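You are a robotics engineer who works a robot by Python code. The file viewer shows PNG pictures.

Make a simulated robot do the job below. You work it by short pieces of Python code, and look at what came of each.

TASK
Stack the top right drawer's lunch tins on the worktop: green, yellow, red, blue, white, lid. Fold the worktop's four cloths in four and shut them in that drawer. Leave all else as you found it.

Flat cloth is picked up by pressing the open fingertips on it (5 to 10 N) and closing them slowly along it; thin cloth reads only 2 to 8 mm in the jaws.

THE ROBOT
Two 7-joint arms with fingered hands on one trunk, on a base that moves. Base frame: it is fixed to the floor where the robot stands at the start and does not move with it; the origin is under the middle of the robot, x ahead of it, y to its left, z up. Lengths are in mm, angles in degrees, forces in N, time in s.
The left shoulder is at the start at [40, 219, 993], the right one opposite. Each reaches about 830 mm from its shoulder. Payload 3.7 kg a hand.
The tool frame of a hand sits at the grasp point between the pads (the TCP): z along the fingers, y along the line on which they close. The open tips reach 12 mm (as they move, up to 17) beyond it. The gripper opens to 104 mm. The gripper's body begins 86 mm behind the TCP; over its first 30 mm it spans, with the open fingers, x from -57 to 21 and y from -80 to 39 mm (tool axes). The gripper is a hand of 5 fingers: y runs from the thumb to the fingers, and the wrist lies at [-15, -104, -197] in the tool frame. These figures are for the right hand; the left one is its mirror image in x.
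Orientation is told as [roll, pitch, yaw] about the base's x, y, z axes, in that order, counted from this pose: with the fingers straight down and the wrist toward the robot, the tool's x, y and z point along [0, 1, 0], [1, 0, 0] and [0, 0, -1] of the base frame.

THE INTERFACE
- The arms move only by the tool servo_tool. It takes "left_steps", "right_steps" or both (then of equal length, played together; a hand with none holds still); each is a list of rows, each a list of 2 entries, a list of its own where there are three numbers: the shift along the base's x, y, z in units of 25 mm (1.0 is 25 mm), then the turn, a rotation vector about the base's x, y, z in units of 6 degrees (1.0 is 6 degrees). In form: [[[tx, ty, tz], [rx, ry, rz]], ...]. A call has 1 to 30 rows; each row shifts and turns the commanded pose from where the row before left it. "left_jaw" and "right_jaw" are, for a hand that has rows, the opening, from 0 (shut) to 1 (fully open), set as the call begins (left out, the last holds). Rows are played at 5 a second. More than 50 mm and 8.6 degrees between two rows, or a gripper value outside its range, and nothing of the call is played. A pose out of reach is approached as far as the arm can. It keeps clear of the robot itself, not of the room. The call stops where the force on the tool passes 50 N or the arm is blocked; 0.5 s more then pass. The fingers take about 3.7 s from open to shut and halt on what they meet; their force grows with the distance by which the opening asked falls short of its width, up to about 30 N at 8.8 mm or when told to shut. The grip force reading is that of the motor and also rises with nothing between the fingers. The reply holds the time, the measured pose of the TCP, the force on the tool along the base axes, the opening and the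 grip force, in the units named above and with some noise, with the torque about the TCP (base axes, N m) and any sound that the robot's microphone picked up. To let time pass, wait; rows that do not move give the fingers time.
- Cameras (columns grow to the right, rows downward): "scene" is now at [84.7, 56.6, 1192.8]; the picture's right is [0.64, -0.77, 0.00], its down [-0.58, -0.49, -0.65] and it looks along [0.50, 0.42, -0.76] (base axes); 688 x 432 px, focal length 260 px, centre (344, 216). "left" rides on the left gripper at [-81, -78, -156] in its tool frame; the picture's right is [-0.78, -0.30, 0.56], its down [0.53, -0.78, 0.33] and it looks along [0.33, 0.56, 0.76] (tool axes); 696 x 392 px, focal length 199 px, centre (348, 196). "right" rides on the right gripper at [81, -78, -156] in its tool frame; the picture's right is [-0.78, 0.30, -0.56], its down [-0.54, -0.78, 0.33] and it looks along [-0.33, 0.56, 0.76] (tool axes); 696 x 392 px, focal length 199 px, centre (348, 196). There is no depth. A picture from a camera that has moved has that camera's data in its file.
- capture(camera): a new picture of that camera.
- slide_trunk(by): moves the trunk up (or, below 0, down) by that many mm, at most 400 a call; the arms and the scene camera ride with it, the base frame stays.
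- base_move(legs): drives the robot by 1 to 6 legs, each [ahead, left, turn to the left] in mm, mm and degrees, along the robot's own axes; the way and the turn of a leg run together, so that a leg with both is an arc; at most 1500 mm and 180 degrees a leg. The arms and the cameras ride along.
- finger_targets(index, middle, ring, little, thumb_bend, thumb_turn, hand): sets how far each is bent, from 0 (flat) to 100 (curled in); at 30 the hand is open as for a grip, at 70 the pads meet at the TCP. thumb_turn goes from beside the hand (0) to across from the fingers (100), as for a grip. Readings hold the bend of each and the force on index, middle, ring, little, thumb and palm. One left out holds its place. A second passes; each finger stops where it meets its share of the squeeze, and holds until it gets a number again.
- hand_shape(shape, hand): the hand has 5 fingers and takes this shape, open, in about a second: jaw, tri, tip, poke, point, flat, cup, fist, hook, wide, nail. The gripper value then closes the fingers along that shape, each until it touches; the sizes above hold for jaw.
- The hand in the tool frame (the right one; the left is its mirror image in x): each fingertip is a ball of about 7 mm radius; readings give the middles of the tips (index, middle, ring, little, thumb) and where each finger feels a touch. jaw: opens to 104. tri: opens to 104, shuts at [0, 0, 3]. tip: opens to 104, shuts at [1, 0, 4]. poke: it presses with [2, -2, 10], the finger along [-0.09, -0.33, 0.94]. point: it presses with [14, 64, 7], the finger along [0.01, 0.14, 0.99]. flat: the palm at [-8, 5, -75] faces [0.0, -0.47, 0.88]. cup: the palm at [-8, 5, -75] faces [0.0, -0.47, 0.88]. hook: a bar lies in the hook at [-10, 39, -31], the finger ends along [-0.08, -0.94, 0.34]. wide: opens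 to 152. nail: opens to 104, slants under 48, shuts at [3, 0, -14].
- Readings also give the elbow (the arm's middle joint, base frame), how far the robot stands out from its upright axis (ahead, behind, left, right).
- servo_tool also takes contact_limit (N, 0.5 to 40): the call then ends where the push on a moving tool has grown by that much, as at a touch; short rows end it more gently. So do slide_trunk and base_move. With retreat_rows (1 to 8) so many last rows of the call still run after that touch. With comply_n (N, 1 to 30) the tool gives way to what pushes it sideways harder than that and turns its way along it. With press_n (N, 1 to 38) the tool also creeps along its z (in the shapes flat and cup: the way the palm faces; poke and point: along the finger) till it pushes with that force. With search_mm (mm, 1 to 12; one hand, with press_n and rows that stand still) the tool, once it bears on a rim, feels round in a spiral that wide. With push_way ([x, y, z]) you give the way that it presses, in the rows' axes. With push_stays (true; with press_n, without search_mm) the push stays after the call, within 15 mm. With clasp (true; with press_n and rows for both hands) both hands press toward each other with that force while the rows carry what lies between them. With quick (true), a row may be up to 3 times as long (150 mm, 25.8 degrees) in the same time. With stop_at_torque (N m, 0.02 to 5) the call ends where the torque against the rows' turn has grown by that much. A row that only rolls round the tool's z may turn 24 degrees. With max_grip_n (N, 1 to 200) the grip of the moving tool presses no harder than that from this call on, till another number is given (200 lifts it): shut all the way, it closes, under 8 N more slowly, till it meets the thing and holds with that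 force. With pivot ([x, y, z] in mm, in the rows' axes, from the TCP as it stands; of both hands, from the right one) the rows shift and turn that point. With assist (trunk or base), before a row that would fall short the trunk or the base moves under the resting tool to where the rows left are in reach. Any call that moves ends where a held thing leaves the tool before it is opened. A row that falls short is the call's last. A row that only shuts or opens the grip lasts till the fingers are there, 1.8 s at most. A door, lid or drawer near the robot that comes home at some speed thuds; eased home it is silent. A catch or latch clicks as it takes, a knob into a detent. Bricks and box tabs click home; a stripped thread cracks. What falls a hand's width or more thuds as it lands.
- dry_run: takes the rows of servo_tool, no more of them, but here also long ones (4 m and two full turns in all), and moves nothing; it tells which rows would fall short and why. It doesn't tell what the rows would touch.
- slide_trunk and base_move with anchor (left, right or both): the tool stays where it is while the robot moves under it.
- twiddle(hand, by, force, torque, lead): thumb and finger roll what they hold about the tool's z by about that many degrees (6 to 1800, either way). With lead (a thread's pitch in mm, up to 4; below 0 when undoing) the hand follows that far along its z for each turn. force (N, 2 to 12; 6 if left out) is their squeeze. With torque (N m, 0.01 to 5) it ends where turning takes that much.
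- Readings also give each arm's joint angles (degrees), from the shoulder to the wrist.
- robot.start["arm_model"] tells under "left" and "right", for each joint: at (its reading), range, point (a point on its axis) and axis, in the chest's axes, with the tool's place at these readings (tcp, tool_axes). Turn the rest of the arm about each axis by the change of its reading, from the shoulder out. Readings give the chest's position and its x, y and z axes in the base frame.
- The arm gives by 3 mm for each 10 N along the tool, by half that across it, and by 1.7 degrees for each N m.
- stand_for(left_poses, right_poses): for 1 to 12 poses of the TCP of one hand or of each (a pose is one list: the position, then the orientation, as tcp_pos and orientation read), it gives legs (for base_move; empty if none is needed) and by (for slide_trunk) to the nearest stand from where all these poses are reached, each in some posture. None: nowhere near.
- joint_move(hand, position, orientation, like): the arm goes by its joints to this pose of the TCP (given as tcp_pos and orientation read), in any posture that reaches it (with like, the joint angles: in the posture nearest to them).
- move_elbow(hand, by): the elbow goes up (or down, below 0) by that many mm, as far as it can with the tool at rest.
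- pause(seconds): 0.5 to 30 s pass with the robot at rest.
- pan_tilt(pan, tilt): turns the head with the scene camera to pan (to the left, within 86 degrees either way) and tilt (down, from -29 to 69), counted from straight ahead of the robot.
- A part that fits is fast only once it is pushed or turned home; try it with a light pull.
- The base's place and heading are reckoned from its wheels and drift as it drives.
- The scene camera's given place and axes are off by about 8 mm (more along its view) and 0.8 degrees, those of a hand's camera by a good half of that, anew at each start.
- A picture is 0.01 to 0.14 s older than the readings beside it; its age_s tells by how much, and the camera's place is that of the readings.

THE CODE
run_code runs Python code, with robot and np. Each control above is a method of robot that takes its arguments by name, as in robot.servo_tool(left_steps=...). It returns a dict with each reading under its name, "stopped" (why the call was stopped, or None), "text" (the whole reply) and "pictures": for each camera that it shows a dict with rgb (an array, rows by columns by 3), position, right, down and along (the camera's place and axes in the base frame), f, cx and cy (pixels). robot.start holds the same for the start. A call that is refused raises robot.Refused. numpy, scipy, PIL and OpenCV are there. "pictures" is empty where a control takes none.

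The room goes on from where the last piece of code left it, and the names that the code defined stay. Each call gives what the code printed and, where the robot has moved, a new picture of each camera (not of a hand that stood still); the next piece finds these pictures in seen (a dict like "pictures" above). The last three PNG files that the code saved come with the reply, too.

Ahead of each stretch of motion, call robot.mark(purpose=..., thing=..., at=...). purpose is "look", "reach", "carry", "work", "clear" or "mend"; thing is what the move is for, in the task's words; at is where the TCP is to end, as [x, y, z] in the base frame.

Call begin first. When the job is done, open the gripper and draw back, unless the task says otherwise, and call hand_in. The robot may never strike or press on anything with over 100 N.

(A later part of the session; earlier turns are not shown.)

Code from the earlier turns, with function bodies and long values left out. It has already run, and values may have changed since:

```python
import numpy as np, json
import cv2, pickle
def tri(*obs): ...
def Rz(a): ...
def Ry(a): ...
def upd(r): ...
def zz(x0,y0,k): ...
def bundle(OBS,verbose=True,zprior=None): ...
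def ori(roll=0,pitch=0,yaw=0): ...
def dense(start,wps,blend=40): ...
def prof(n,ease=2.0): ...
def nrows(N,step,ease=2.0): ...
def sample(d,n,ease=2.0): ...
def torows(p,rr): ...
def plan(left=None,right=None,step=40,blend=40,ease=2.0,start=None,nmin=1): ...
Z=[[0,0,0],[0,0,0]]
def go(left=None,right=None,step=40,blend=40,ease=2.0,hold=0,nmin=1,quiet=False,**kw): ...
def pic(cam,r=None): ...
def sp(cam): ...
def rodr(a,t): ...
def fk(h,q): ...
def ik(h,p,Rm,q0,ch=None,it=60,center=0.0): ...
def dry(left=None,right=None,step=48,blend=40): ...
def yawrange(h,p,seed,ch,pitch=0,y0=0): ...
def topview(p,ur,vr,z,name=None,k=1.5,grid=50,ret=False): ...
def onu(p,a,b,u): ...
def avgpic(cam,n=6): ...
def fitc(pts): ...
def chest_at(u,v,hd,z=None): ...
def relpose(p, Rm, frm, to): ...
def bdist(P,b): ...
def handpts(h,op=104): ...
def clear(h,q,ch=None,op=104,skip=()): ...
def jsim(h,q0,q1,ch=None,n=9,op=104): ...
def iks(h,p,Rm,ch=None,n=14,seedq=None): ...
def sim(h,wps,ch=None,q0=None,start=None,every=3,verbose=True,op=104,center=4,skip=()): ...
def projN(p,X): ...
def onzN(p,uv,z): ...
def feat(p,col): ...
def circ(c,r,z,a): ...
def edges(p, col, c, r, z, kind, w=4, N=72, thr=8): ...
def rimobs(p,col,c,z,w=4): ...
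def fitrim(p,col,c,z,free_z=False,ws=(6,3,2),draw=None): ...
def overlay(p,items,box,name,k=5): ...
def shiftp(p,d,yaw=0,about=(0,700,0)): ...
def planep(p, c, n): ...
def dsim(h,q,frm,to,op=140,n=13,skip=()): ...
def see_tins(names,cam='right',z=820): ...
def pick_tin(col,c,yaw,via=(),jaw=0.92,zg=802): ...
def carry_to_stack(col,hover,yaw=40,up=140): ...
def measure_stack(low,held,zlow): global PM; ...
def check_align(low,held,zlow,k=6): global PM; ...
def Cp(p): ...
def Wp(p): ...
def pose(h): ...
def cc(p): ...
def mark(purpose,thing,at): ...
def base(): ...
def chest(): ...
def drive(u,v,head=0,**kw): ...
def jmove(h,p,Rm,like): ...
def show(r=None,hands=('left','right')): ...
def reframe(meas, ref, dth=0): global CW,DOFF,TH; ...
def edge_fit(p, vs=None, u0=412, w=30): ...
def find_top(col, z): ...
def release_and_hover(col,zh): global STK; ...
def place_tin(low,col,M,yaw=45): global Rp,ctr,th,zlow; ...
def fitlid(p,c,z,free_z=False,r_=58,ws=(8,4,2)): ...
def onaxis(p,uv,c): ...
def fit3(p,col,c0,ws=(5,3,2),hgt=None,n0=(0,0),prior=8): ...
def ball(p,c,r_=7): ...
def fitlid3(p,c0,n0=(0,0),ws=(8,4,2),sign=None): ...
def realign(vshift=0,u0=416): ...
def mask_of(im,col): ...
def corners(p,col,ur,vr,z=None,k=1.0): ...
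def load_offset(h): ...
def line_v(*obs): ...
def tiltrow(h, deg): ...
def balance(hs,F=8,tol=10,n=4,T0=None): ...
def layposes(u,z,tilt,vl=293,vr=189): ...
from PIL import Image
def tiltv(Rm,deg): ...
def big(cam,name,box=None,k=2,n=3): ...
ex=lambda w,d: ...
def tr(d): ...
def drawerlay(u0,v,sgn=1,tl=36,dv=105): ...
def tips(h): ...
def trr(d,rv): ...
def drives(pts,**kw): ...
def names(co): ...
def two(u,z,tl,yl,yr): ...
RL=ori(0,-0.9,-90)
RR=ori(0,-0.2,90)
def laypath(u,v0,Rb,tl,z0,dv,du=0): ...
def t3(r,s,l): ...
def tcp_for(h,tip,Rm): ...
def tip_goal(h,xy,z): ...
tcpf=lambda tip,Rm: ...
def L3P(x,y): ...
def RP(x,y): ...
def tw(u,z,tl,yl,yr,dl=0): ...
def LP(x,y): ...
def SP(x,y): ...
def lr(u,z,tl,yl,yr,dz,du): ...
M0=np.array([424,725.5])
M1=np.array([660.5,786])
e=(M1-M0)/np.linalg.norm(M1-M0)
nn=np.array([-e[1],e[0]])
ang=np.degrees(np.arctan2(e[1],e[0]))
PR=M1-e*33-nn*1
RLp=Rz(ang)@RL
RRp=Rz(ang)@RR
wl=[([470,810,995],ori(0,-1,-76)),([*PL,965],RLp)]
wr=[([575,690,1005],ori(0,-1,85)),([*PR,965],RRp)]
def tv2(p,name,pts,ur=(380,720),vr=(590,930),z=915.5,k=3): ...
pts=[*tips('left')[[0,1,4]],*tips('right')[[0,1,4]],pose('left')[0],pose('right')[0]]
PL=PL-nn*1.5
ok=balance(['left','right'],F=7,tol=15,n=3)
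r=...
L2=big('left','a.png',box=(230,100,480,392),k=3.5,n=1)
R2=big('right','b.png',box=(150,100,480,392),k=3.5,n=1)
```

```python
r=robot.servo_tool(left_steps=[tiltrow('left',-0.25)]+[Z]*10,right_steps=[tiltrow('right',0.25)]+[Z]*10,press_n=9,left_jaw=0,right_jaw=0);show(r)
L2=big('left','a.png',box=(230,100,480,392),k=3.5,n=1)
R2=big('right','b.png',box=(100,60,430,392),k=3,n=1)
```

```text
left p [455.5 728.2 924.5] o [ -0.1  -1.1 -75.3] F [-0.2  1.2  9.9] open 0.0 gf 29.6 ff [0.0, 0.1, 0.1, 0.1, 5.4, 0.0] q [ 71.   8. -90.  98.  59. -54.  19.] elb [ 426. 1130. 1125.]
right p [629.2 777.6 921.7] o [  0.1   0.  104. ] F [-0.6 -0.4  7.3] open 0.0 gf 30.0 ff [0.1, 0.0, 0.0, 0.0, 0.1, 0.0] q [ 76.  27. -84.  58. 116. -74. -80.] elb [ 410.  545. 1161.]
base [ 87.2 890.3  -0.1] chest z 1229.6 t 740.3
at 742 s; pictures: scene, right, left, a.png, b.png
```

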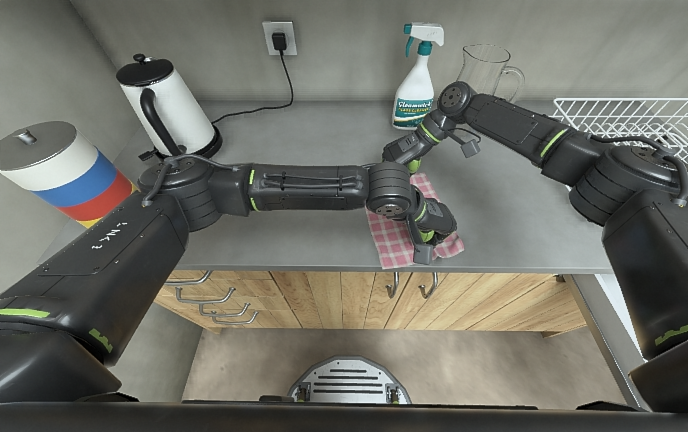

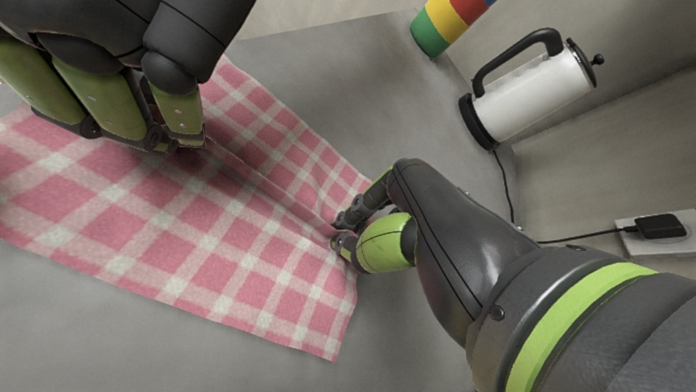

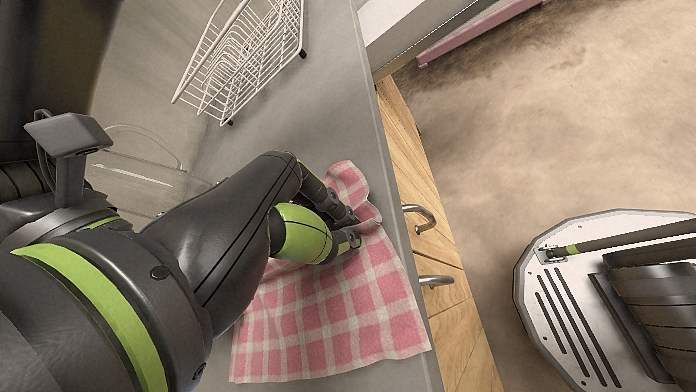

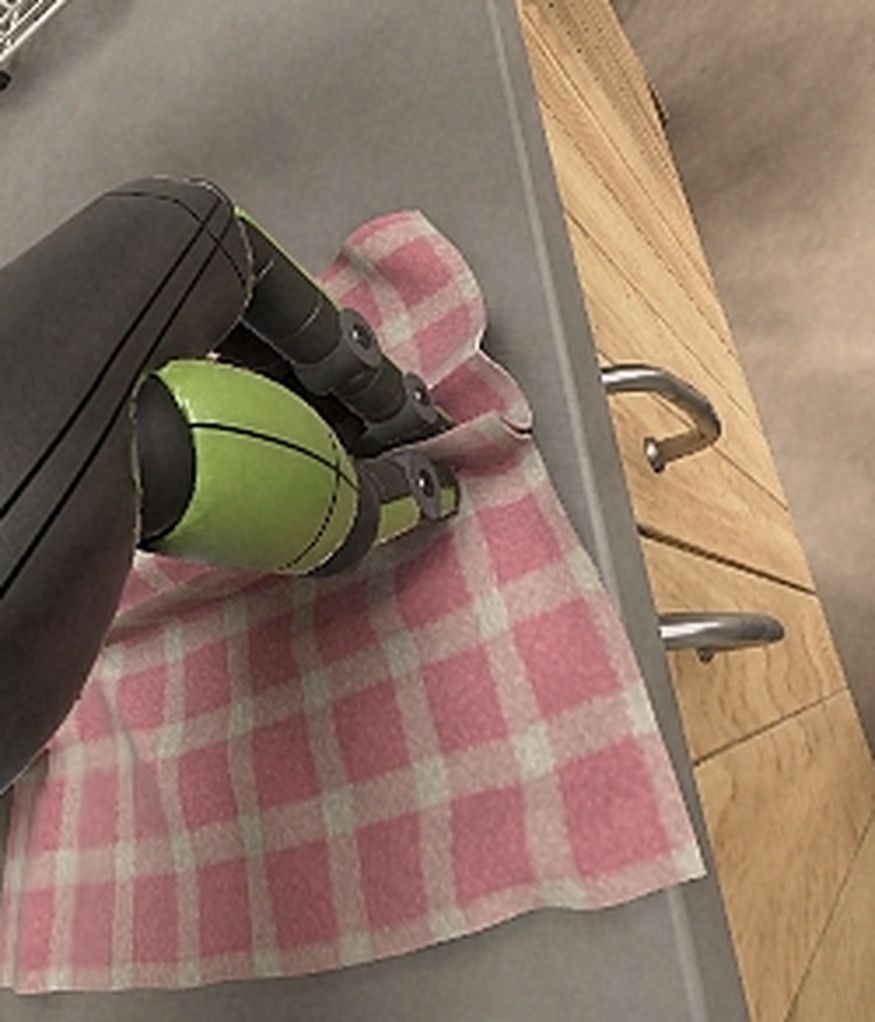

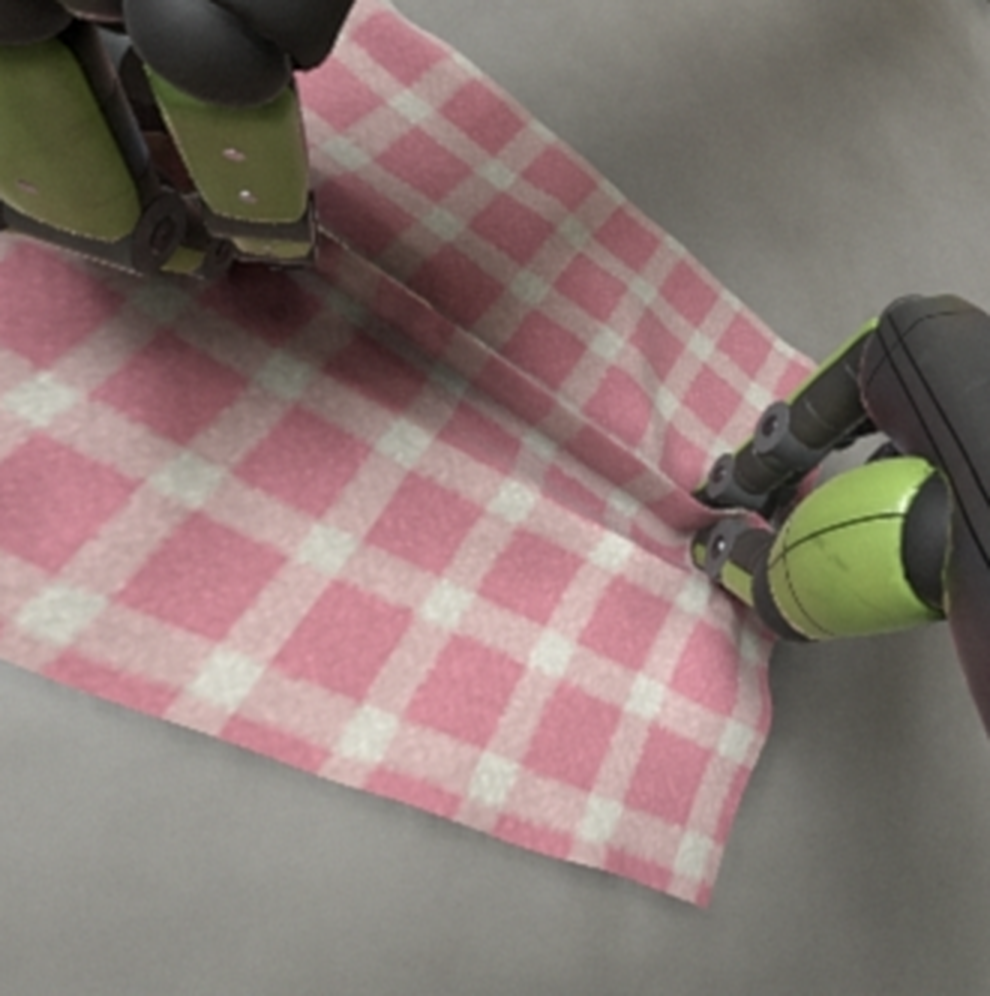

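```python
pl,Rl=pose('left');pr,Rq=pose('right');sp=np.linalg.norm((pr-pl)[:2])+1
def pair(c,a,z):
    d=np.array([np.cos(np.radians(a)),np.sin(np.radians(a))])*sp/2
    return ([*(np.array(c)-d),z+1.5],Rz(a)@RL),([*(np.array(c)+d),z],Rz(a)@RR)
c0=(pl+pr)[:2]/2;a0=np.degrees(np.arctan2(*(pr-pl)[[1,0]]));print(sp,c0,a0)
P=[pair(c0,a0,945),pair(c0+[5,-8],a0*0.7,1005),pair([560,722],0,1040)]
P[0]=((pl+[0,0,22],Rl),(pr+[0,0,23],Rq))
wl=[p[0] for p in P];wr=[p[1] for p in P]
print(sim('left',wl,op=5,verbose=False,skip=('counter',)),sim('right',wr,op=5,verbose=False,skip=('counter',)))
mark('work','pink cloth',wr[-1][0])
r=go(wl,wr,step=14,blend=20,hold=2)
L2=big('left','a.png',box=(230,100,480,392),k=3.5,n=1)
R2=big('right','b.png',box=(100,60,430,392),k=3,n=1)
S2=big('scene','c.png',box=(300,120,520,300),k=5,n=1)
```

```text
181.62032000857496 [542.3 752.9] 15.88744406580832
(0, (130, 'hnd', 'tip', 2), array([ 81.4,   5.3, -78.9,  92.7,  84.6, -62.7,  -4.6])) (0, (79, 'upper', 'fore', 5), array([ 83.8,  35. , -75.9,  63.4, 113.7, -79.8, -63.8]))
left p [ 469.3  721.7 1037.6] o [  0.2  -0.7 -90.5] F [ 4.6 -0.4  0.2] open 0.0 gf 30.1 ff [0.1, 0.0, 0.1, 0.0, 0.0, 0.0] q [ 82.   5. -80.  93.  84. -62.  -5.] elb [ 442. 1117. 1188.]
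right p [ 649.1  722.  1036.1] o [-0.1 -0.3 90.3] F [-4.2  1.2 -0.5] open 0.0 gf 30.1 ff [0.0, 0.1, 0.0, 0.0, 0.0, 0.0] q [ 86.  36. -82.  65. 118. -77. -65.] elb [ 393.  499. 1215.]
base [ 87.2 890.3  -0.1] chest z 1229.8 t 745.2
at 746 s; pictures: scene, right, left, a.png, b.png, c.png
```

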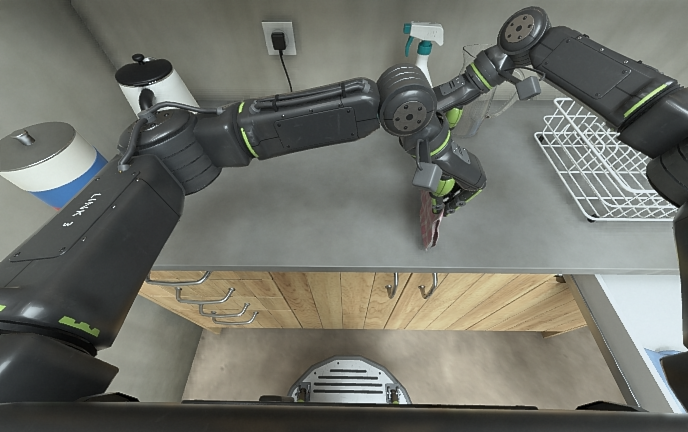

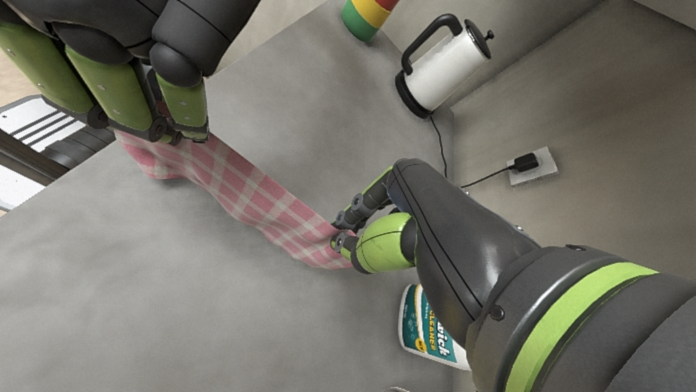

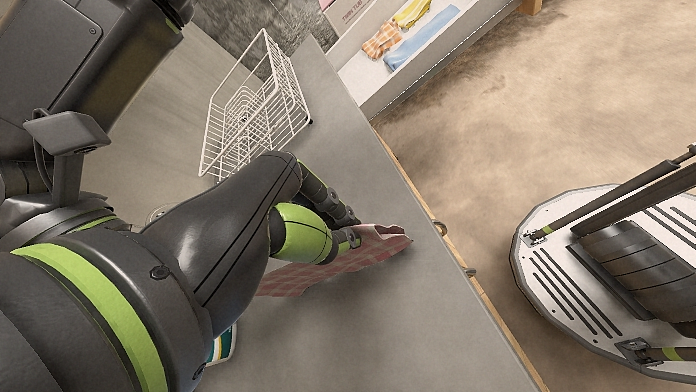

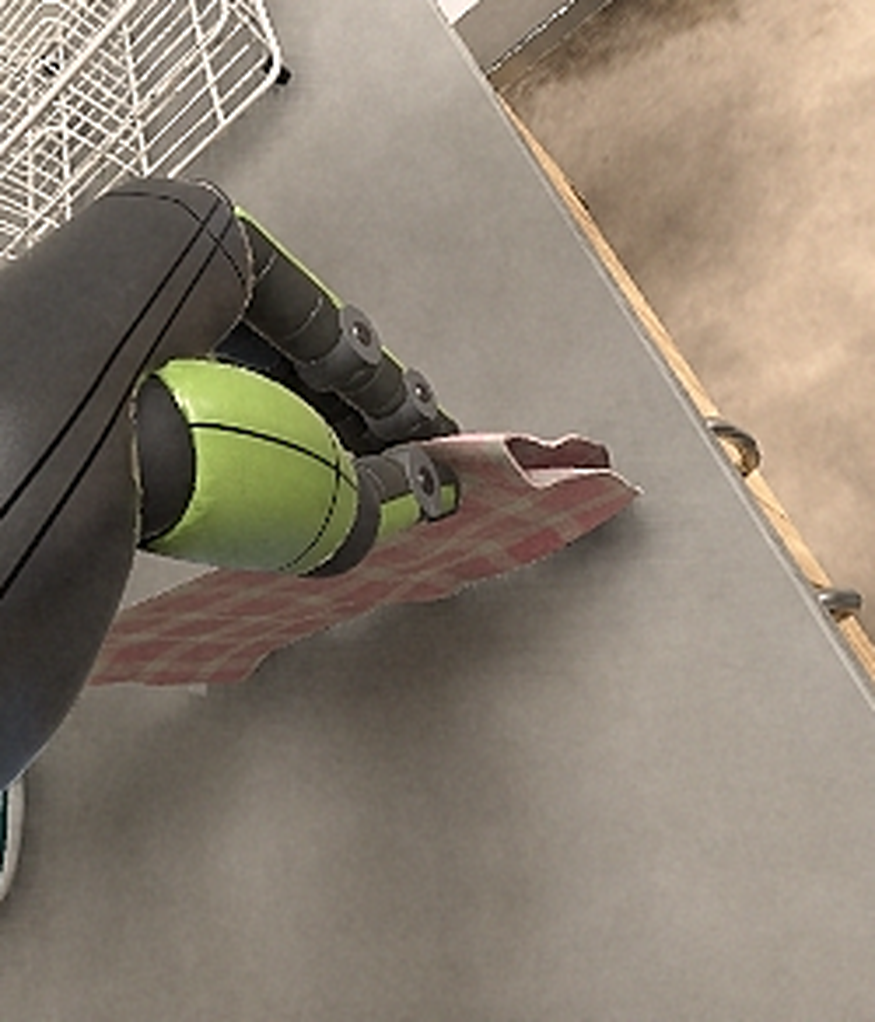

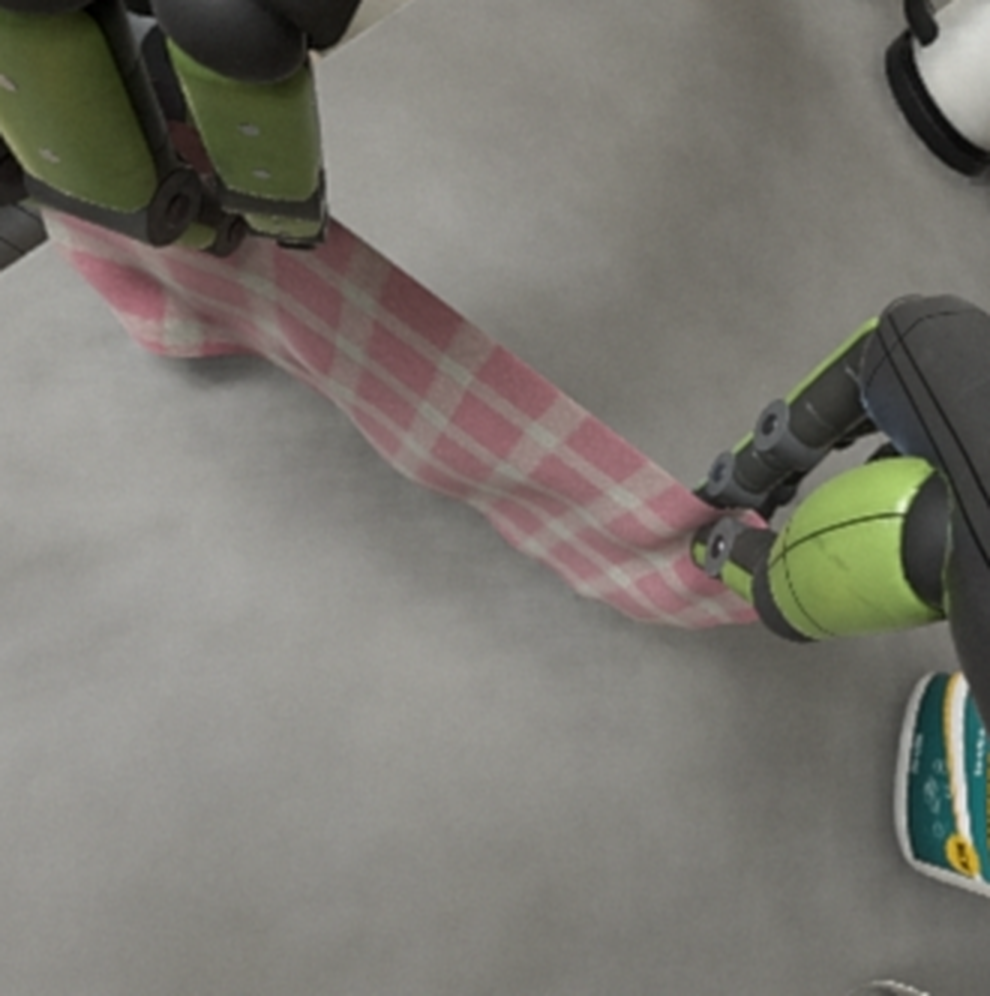

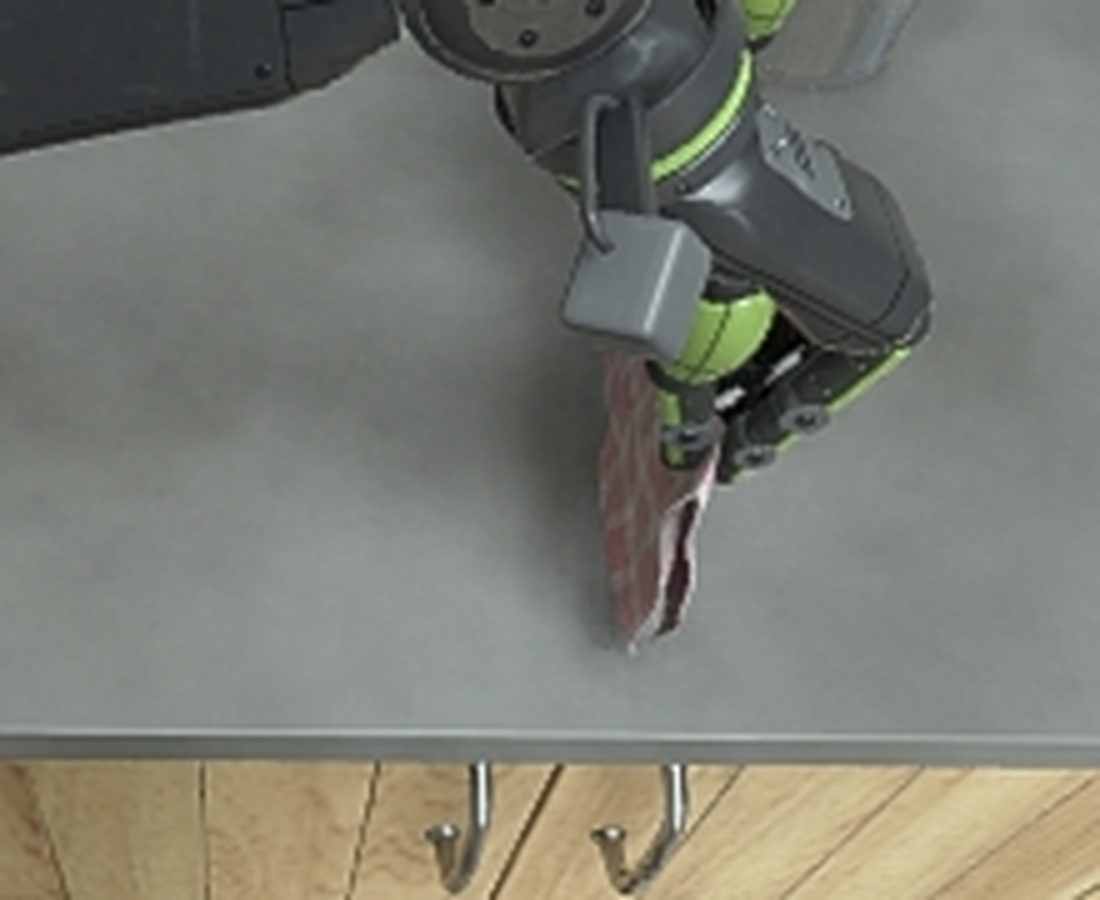

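```python
print(tri((L2,230+640/3.5,100+492/3.5),(S2,300+632/5,120+652/5)),tri((L2,230+608/3.5,100+447/3.5),(S2,300+678/5,120+630/5)))
print(tri((R2,100+160/3,60+355/3),(S2,300+678/5,120+630/5)))
wl=laypath(470.5,722,RL,38,1030,126);wr=laypath(648.5,722,RR,35,1029,126)
print([w[0] for w in wl])
print(sim('left',ex(wl,[0,50,7]),op=18,every=3,skip=()))
print(sim('right',ex(wr,[0,50,7]),op=18,every=3,skip=()))
dry(ex(wl,[0,50,7]),ex(wr,[0,50,7]));
```

```text
(array([440.8, 733.1, 939.9]), array([2.2, 2.2])) (array([438. , 721.9, 964.3]), array([2.2, 2.2]))
(array([466.8, 712.2, 918.2]), array([6.6, 6.6]))
[[470.5, 728, 1030], [470.5, 752, 1008], [470.5, 817.76, 946], [470.5, 848, 931]]
0 [ 469.  722. 1038.] q [ 81.   5. -79.  93.  85. -62.  -5.] err 0 0 elb [ 446. 1115. 1187.] (112, 'counter', 'tip')
3 [ 470.  756. 1004.] q [ 69.  19. -77. 103.  82. -48. -13.] err 0 0 elb [ 417. 1192. 1123.] (76, 'counter', 'tip')
6 [470. 804. 960.] q [ 51.  32. -71. 105.  97. -36. -42.] err 0 0 elb [ 354. 1256. 1061.] (28, 'counter', 'tip')
9 [470. 871. 934.] q [ 35.  39. -56. 103. 117. -42. -71.] err 0 0 elb [ 287. 1293. 1027.] (1, 'counter', 'tip')
10 [470. 898. 938.] q [ 33.  42. -53. 103. 119. -45. -74.] err 0 0 elb [ 274. 1307. 1032.] (4, 'counter', 'tip')
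(0, (1, 'counter', 'tip', 9), array([ 32.9,  42.2, -52.7, 103.5, 119.2, -45.3, -73.5]))
0 [ 649.  722. 1036.] q [ 86.  36. -80.  65. 117. -77. -65.] err 0 0 elb [ 398.  496. 1211.] (83, 'upper', 'fore')
3 [648. 763. 997.] q [ 87.  26. -87.  65. 104. -77. -53.] err 0 0 elb [ 424.  545. 1214.] (67, 'counter', 'tip')
6 [648. 819. 948.] q [ 86.   9. -94.  55.  94. -79. -45.] err 0 0 elb [ 445.  635. 1203.] (15, 'counter', 'tip')
9 [648. 898. 938.] q [ 84. -10. -94.  33.  90. -82. -47.] err 0 0 elb [ 437.  741. 1194.] (4, 'counter', 'tip')
(0, (0, 'counter', 'tip', 8), array([ 83.7,  -9.9, -93.6,  33. ,  90.1, -81.9, -47.1]))
6 rows: every row is in reach
at 746 s; pictures: scene
```

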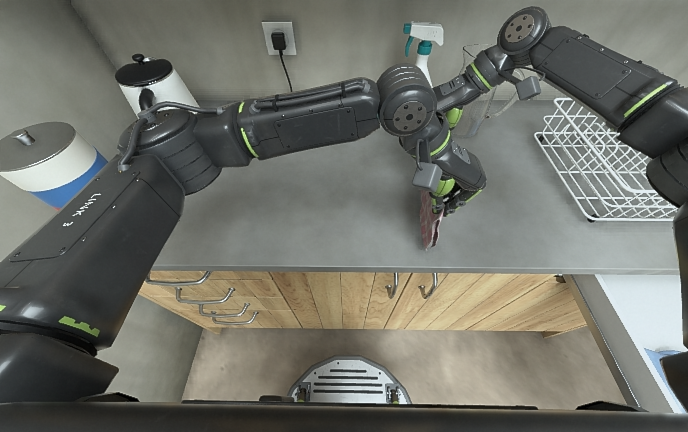

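```python
wl=laypath(470.5,720,RL,38,1024,126);wr=laypath(648.5,720,RR,35,1022,126)
mark('work','pink cloth',wr[-1][0])
r=go(wl,wr,step=13,blend=20,hold=1)
L2=big('left','a.png',box=(200,40,480,320),k=3.5,n=1)
R2=big('right','b.png',k=2,n=1)
S2=big('scene','c.png',box=(280,120,500,300),k=5,n=2)
```

```text
left p [471.  848.4 931. ] o [ -0.  -39.  -89.8] F [5.7 0.1 2.4] open 0.0 gf 31.0 ff [0.1, 0.0, 0.1, 0.0, 0.2, 0.1] q [ 38.  36. -61. 102. 115. -38. -69.] elb [ 299. 1282. 1026.]
right p [648.9 848.  929.9] o [-0.2 35.2 89.6] F [-3.  -0.8 -1.4] open 0.0 gf 30.0 ff [0.0, 0.0, 0.0, 0.1, 0.0, 0.1] q [  86.    1. -100.   46.   95.  -78.  -45.] elb [ 443.  684. 1203.]
base [ 87.2 890.3  -0.1] chest z 1229.3 t 750.1
at 750 s; pictures: scene, right, left, a.png, b.png, c.png
```

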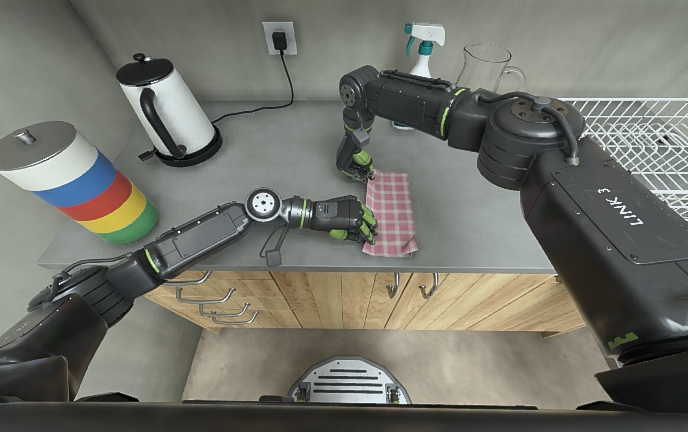

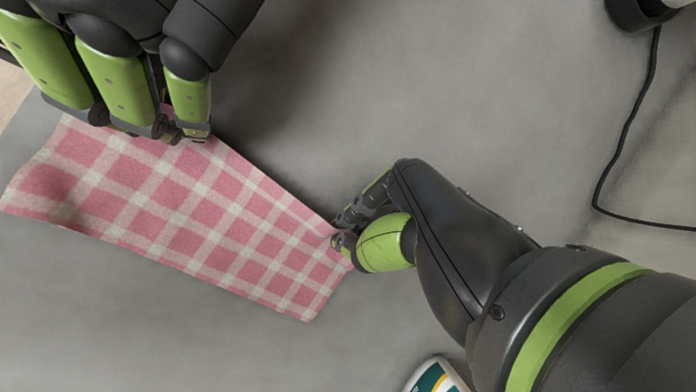

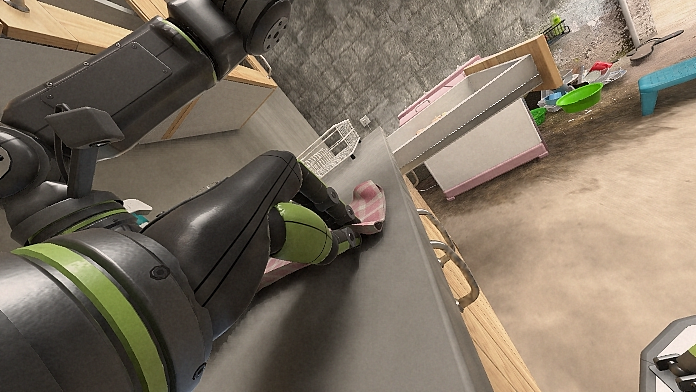

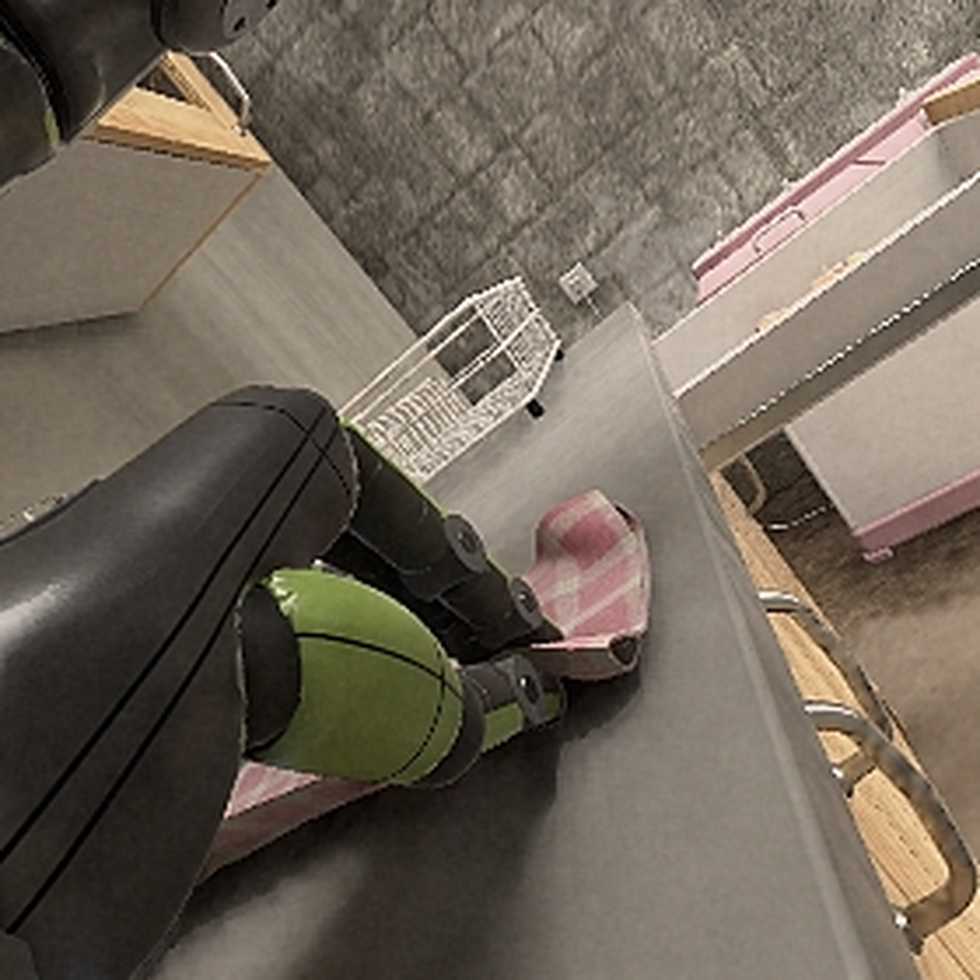

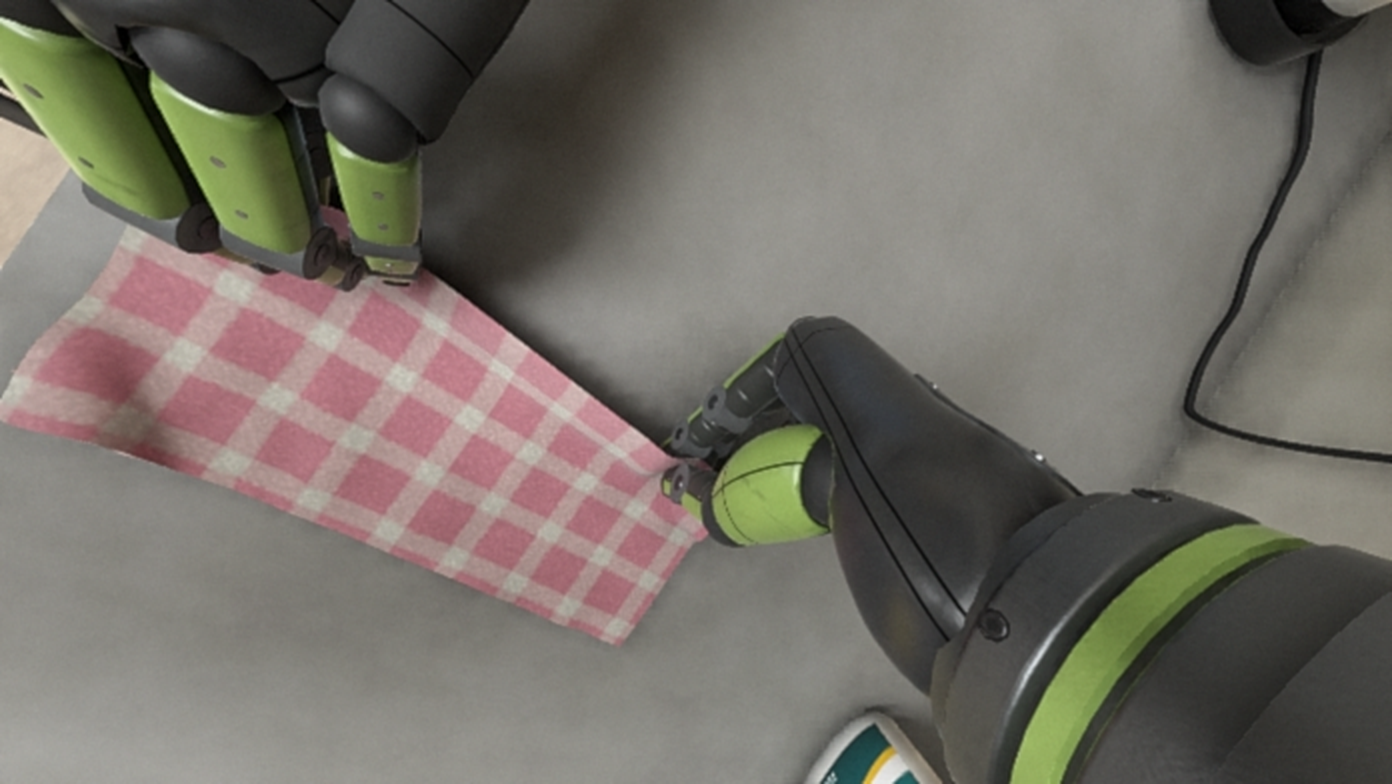

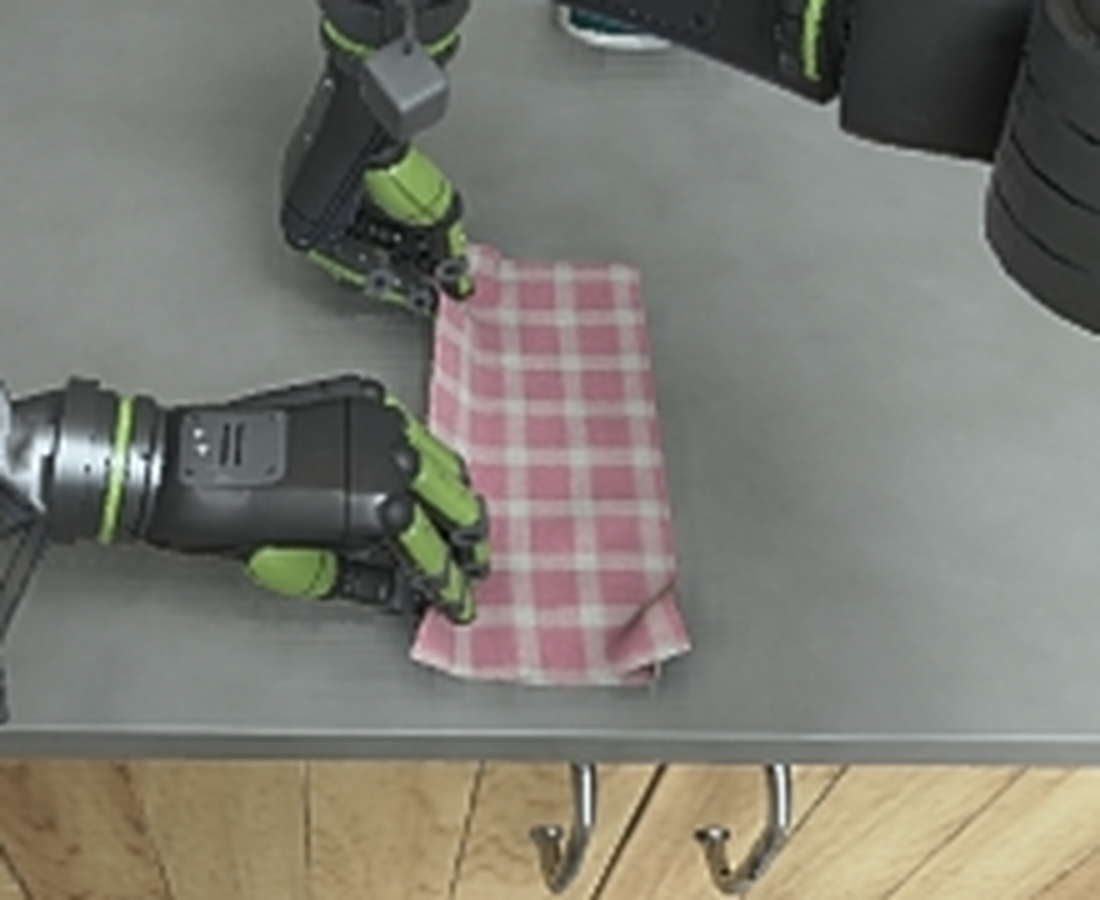

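```python
mark('clear','pink cloth',[648,895,945])
rows=[tr([0,0,2]),tr([0,1,2]),tr([0,2,2]),tr([0,6,1]),tr([0,10,1]),tr([0,12,2]),tr([0,12,3])]
r=robot.servo_tool(left_steps=rows,right_steps=rows,left_jaw=0.17,right_jaw=0.17);show(r)
R2=big('right','b.png',k=2,n=1)
S2=big('scene','c.png',box=(280,120,500,300),k=5,n=2)
```

```text
left p [469.5 889.9 943.7] o [ -0.3 -39.  -89.8] F [1.4 0.6 1.8] open 17.9 gf 0.1 ff [0.0, 0.0, 0.0, 0.0, 0.0, 0.0] q [ 37.  42. -57. 104. 120. -42. -72.] elb [ 283. 1309. 1040.]
right p [649.3 890.1 944.4] o [-0.3 35.1 89.7] F [ 0.8 -1.4 -0.9] open 17.1 gf 0.1 ff [0.0, 0.0, 0.0, 0.0, 0.1, 0.0] q [ 86.  -7. -98.  37.  95. -81. -46.] elb [ 437.  729. 1206.]
base [ 87.2 890.3  -0.1] chest z 1230.2 t 752.8
at 753 s; pictures: scene, right, left, b.png, c.png
```

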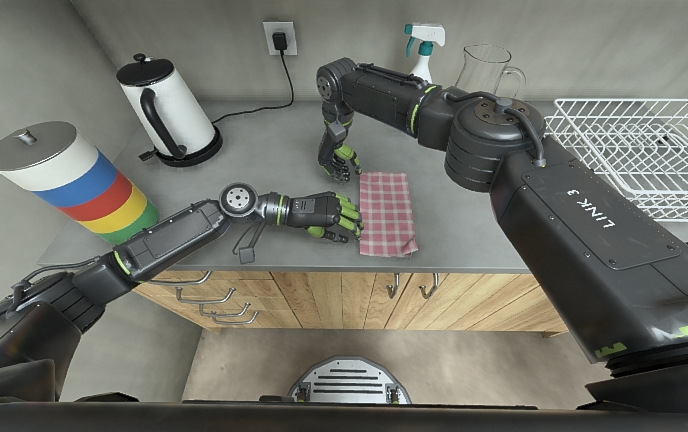

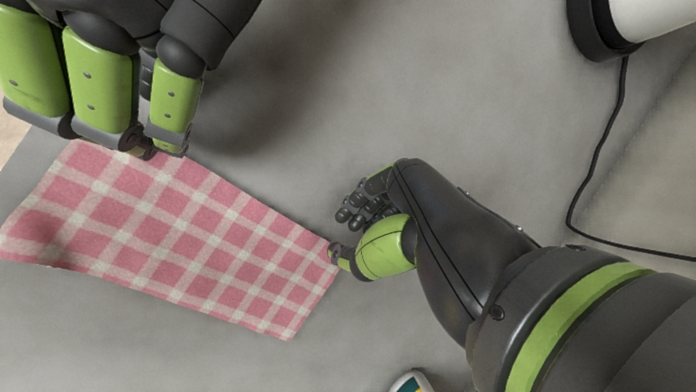

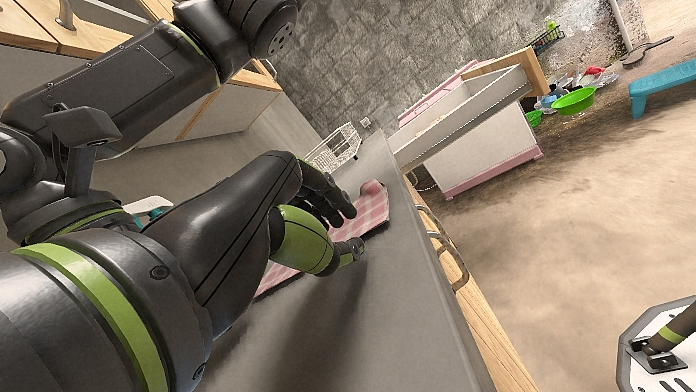

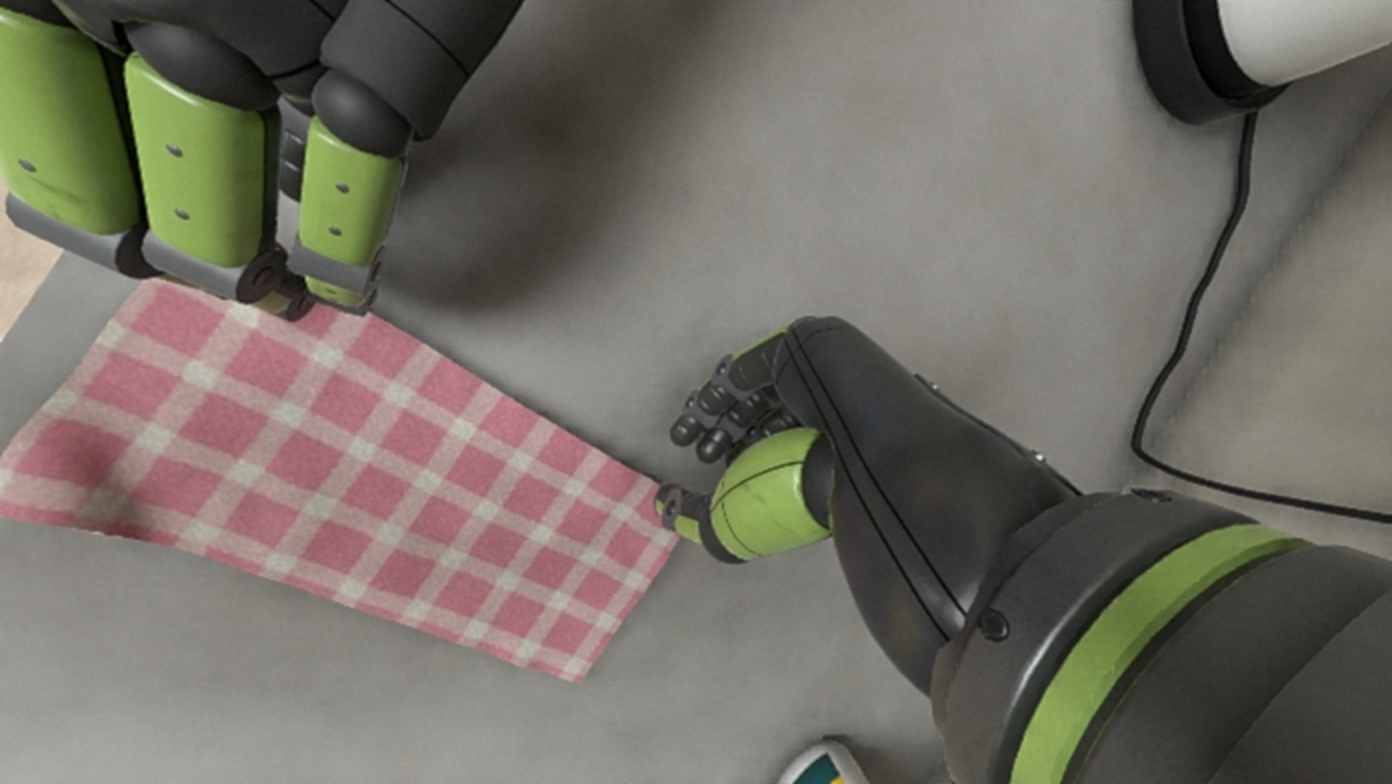

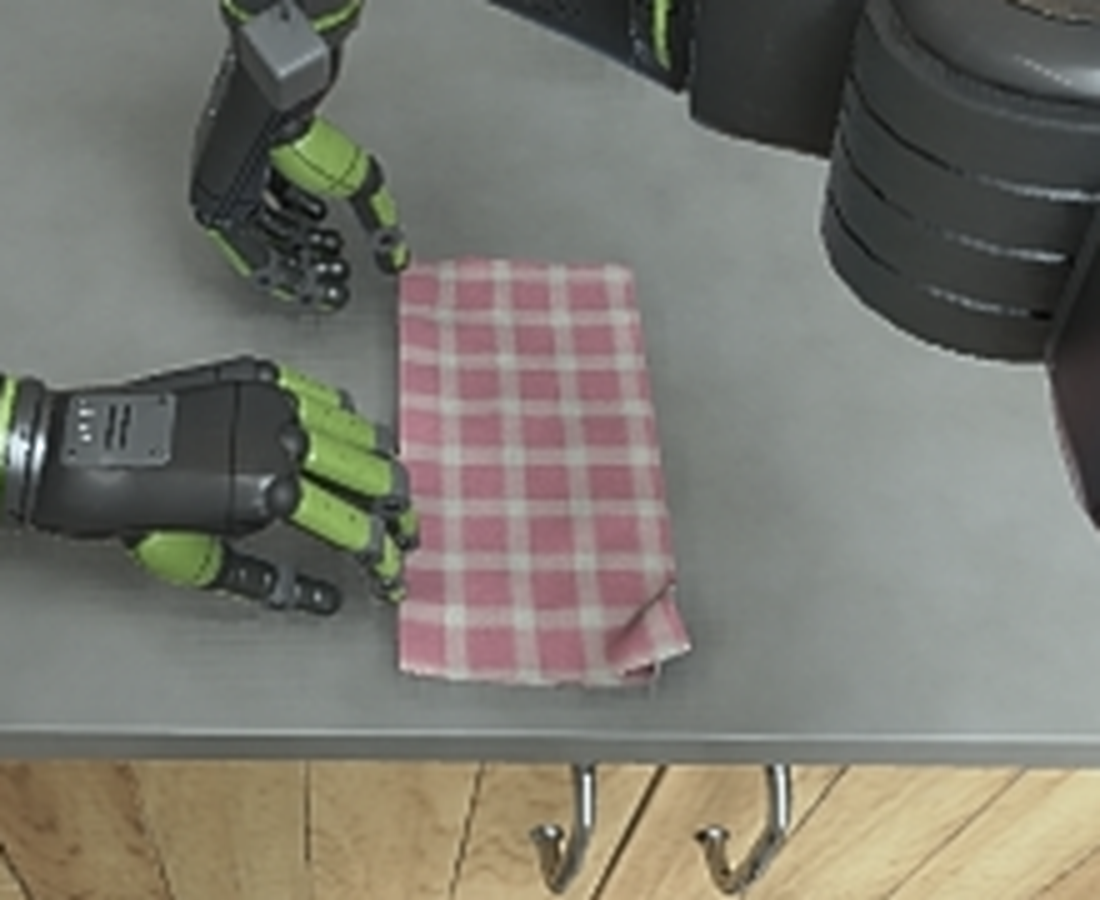

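```python
S2=big('scene','x.png',n=6)
topview(S2,(400,720),(660,940),917,'c.png',k=3,grid=25)
Gc=np.array([558,797.])
Rg=ori(0,0.15,0)
wl=[([468,915,975],tiltv(RL,30)),([450,985,1050],Ry(0)@ori(0,-10,-76)),([440,1020,1080],ori(0,0,-70))]
wr=[([645,885,985],tiltv(RR,28)),([600,825,1005],ori(0,8,42)),([*Gc,965],Rg)]
el,cl,ql=sim('left',wl,op=20,verbose=False);er,cr,qr=sim('right',wr+[([*Gc,925],Rg),([540,790,1075],ori(0,0,0))],op=58,verbose=False,skip=('counter',));print(el,cl,ql,er,cr,qr)
B0=base()
for st in[(68,684,-56),(80,680,-65),(90,690,-50)]:
    s0=relpose([540,790,1075],ori(0,0,0),B0,st)
    w=[([345,290,1040],ori(0,12,-80)),([345,285,905],ori(0,22,-90)),([366,278,880],ori(0,26,-90)),([368,255,858],ori(0,28,-90)),([368,195,803],ori(0,34,-90)),([368,172,790],ori(0,35,-90)),([368,127,800],ori(0,25,-90))]
    print(st,s0[0].round());print(sim('right',w,ch=chest_at(*st),q0=qr,start=s0,op=10,every=3,skip=('dfloor',)))
```

```text
0 (48, 'counter', 'tip', 2) [ 73.3  60.7 -59.9 130.7  94.7 -69.9  -1.5] 0 (108, 'upper', 'fore', 3) [ 90.9  38.6 -82.1 123.3  58.2 -92.3  81.9]
(68, 684, -56) [ 239.  253. 1075.]
0 [ 239.  253. 1075.] q [ 92.  38. -83. 123.  58. -91.  82.] err 0 0 elb [ -98.  210. 1240.] (214, 'dleft', 'tip')
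3 [ 300.  274. 1055.] q [ 93.  22. -87. 107.  64. -96.  96.] err 0 0 elb [ -10.  221. 1247.] (163, 'counter', 'tip')
6 [ 344.  289. 1015.] q [ 91.  12. -91.  92.  69. -95. 105.] err 0 0 elb [  44.  241. 1237.] (106, 'counter', 'tip')
9 [346. 286. 932.] q [ 83.  11. -96.  85.  68. -87. 107.] err 0 0 elb [  47.  244. 1192.] (54, 'counter', 'tip')
12 [366. 259. 863.] q [ 76.   7. -95.  64.  70. -79.  95.] err 0 0 elb [  65.  263. 1150.] (24, 'counter', 'fing')
15 [368. 196. 807.] q [ 70.  -4. -90.  27.  75. -71.  67.] err 0 0 elb [ 106.  305. 1120.] (24, 'counter', 'hand')
18 [368. 127. 800.] q [ 69. -12. -87.   4.  70. -63.  55.] err 17 0 elb [ 139.  338. 1123.] (35, 'counter', 'hand')
(18, (22, 'counter', 'fing', 13), array([ 69.3, -12.1, -87.1,   4. ,  70.2, -63.2,  55.4]))
(80, 680, -65) [ 181.  227. 1075.]
0 [ 181.  227. 1075.] q [ 92.  38. -83. 123.  58. -91.  82.] err 0 0 elb [-158.  237. 1240.] (222, 'dleft', 'tip')
3 [ 260.  257. 1058.] q [ 93.  20. -87. 108.  63. -95.  93.] err 0 0 elb [ -59.  236. 1249.] (193, 'counter', 'tip')
6 [ 332.  285. 1036.] q [ 94.   5. -91.  90.  68. -94.  99.] err 0 0 elb [  24.  260. 1250.] (130, 'counter', 'tip')
9 [345. 287. 961.] q [ 87.   2. -95.  82.  69. -88. 102.] err 0 0 elb [  40.  267. 1211.] (66, 'counter', 'tip')
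12 [359. 275. 884.] q [ 78.  -2. -96.  66.  69. -81.  96.] err 0 0 elb [  56.  284. 1162.] (34, 'counter', 'fing')
15 [368. 218. 825.] q [ 71. -13. -92.  28.  73. -73.  69.] err 0 0 elb [ 100.  328. 1129.] (24, 'counter', 'fing')
18 [368. 150. 795.] q [ 68. -20. -89.   4.  73. -66.  53.] err 39 1 elb [ 126.  359. 1122.] (42, 'counter', 'cam')
19 [368. 127. 800.] q [ 68. -20. -91.   4.  71. -63.  55.] err 40 1 elb [ 125.  357. 1123.] (46, 'counter', 'cam')
(42, (22, 'counter', 'fing', 14), array([ 68.5, -19.6, -91.3,   4. ,  71.2, -62.9,  54.6]))
(90, 690, -50) [ 305.  279. 1075.]
0 [ 305.  279. 1075.] q [ 92.  38. -83. 123.  58. -91.  82.] err 0 0 elb [ -25.  201. 1240.] (177, 'counter', 'tip')
3 [ 324.  284. 1058.] q [ 93.  31. -87. 114.  63. -96.  95.] err 0 0 elb [  17.  208. 1246.] (152, 'counter', 'tip')
6 [ 342.  289. 1035.] q [ 94.  24. -91. 105.  69. -97. 107.] err 0 0 elb [  50.  217. 1248.] (124, 'counter', 'tip')
9 [345. 287. 960.] q [ 87.  24. -96.  98.  69. -91. 112.] err 0 0 elb [  55.  219. 1214.] (65, 'counter', 'tip')
12 [359. 274. 883.] q [ 79.  21. -97.  85.  69. -82. 107.] err 0 0 elb [  63.  228. 1168.] (34, 'counter', 'fing')
15 [368. 218. 824.] q [ 72.  18. -94.  61.  73. -73.  87.] err 0 0 elb [  75.  244. 1133.] (24, 'counter', 'fing')
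18 [368. 150. 795.] q [ 69.  10. -91.  36.  74. -68.  69.] err 0 0 elb [ 107.  268. 1117.] (21, 'counter', 'hand')
19 [368. 127. 800.] q [ 70.  10. -92.  35.  70. -67.  71.] err 0 0 elb [ 108.  266. 1121.] (24, 'counter', 'hand')
(0, (21, 'counter', 'hand', 17), array([ 69.8,  10.5, -91.6,  35.4,  70.3, -66.5,  70.9]))
at 753 s; pictures: x.png, c.png
```

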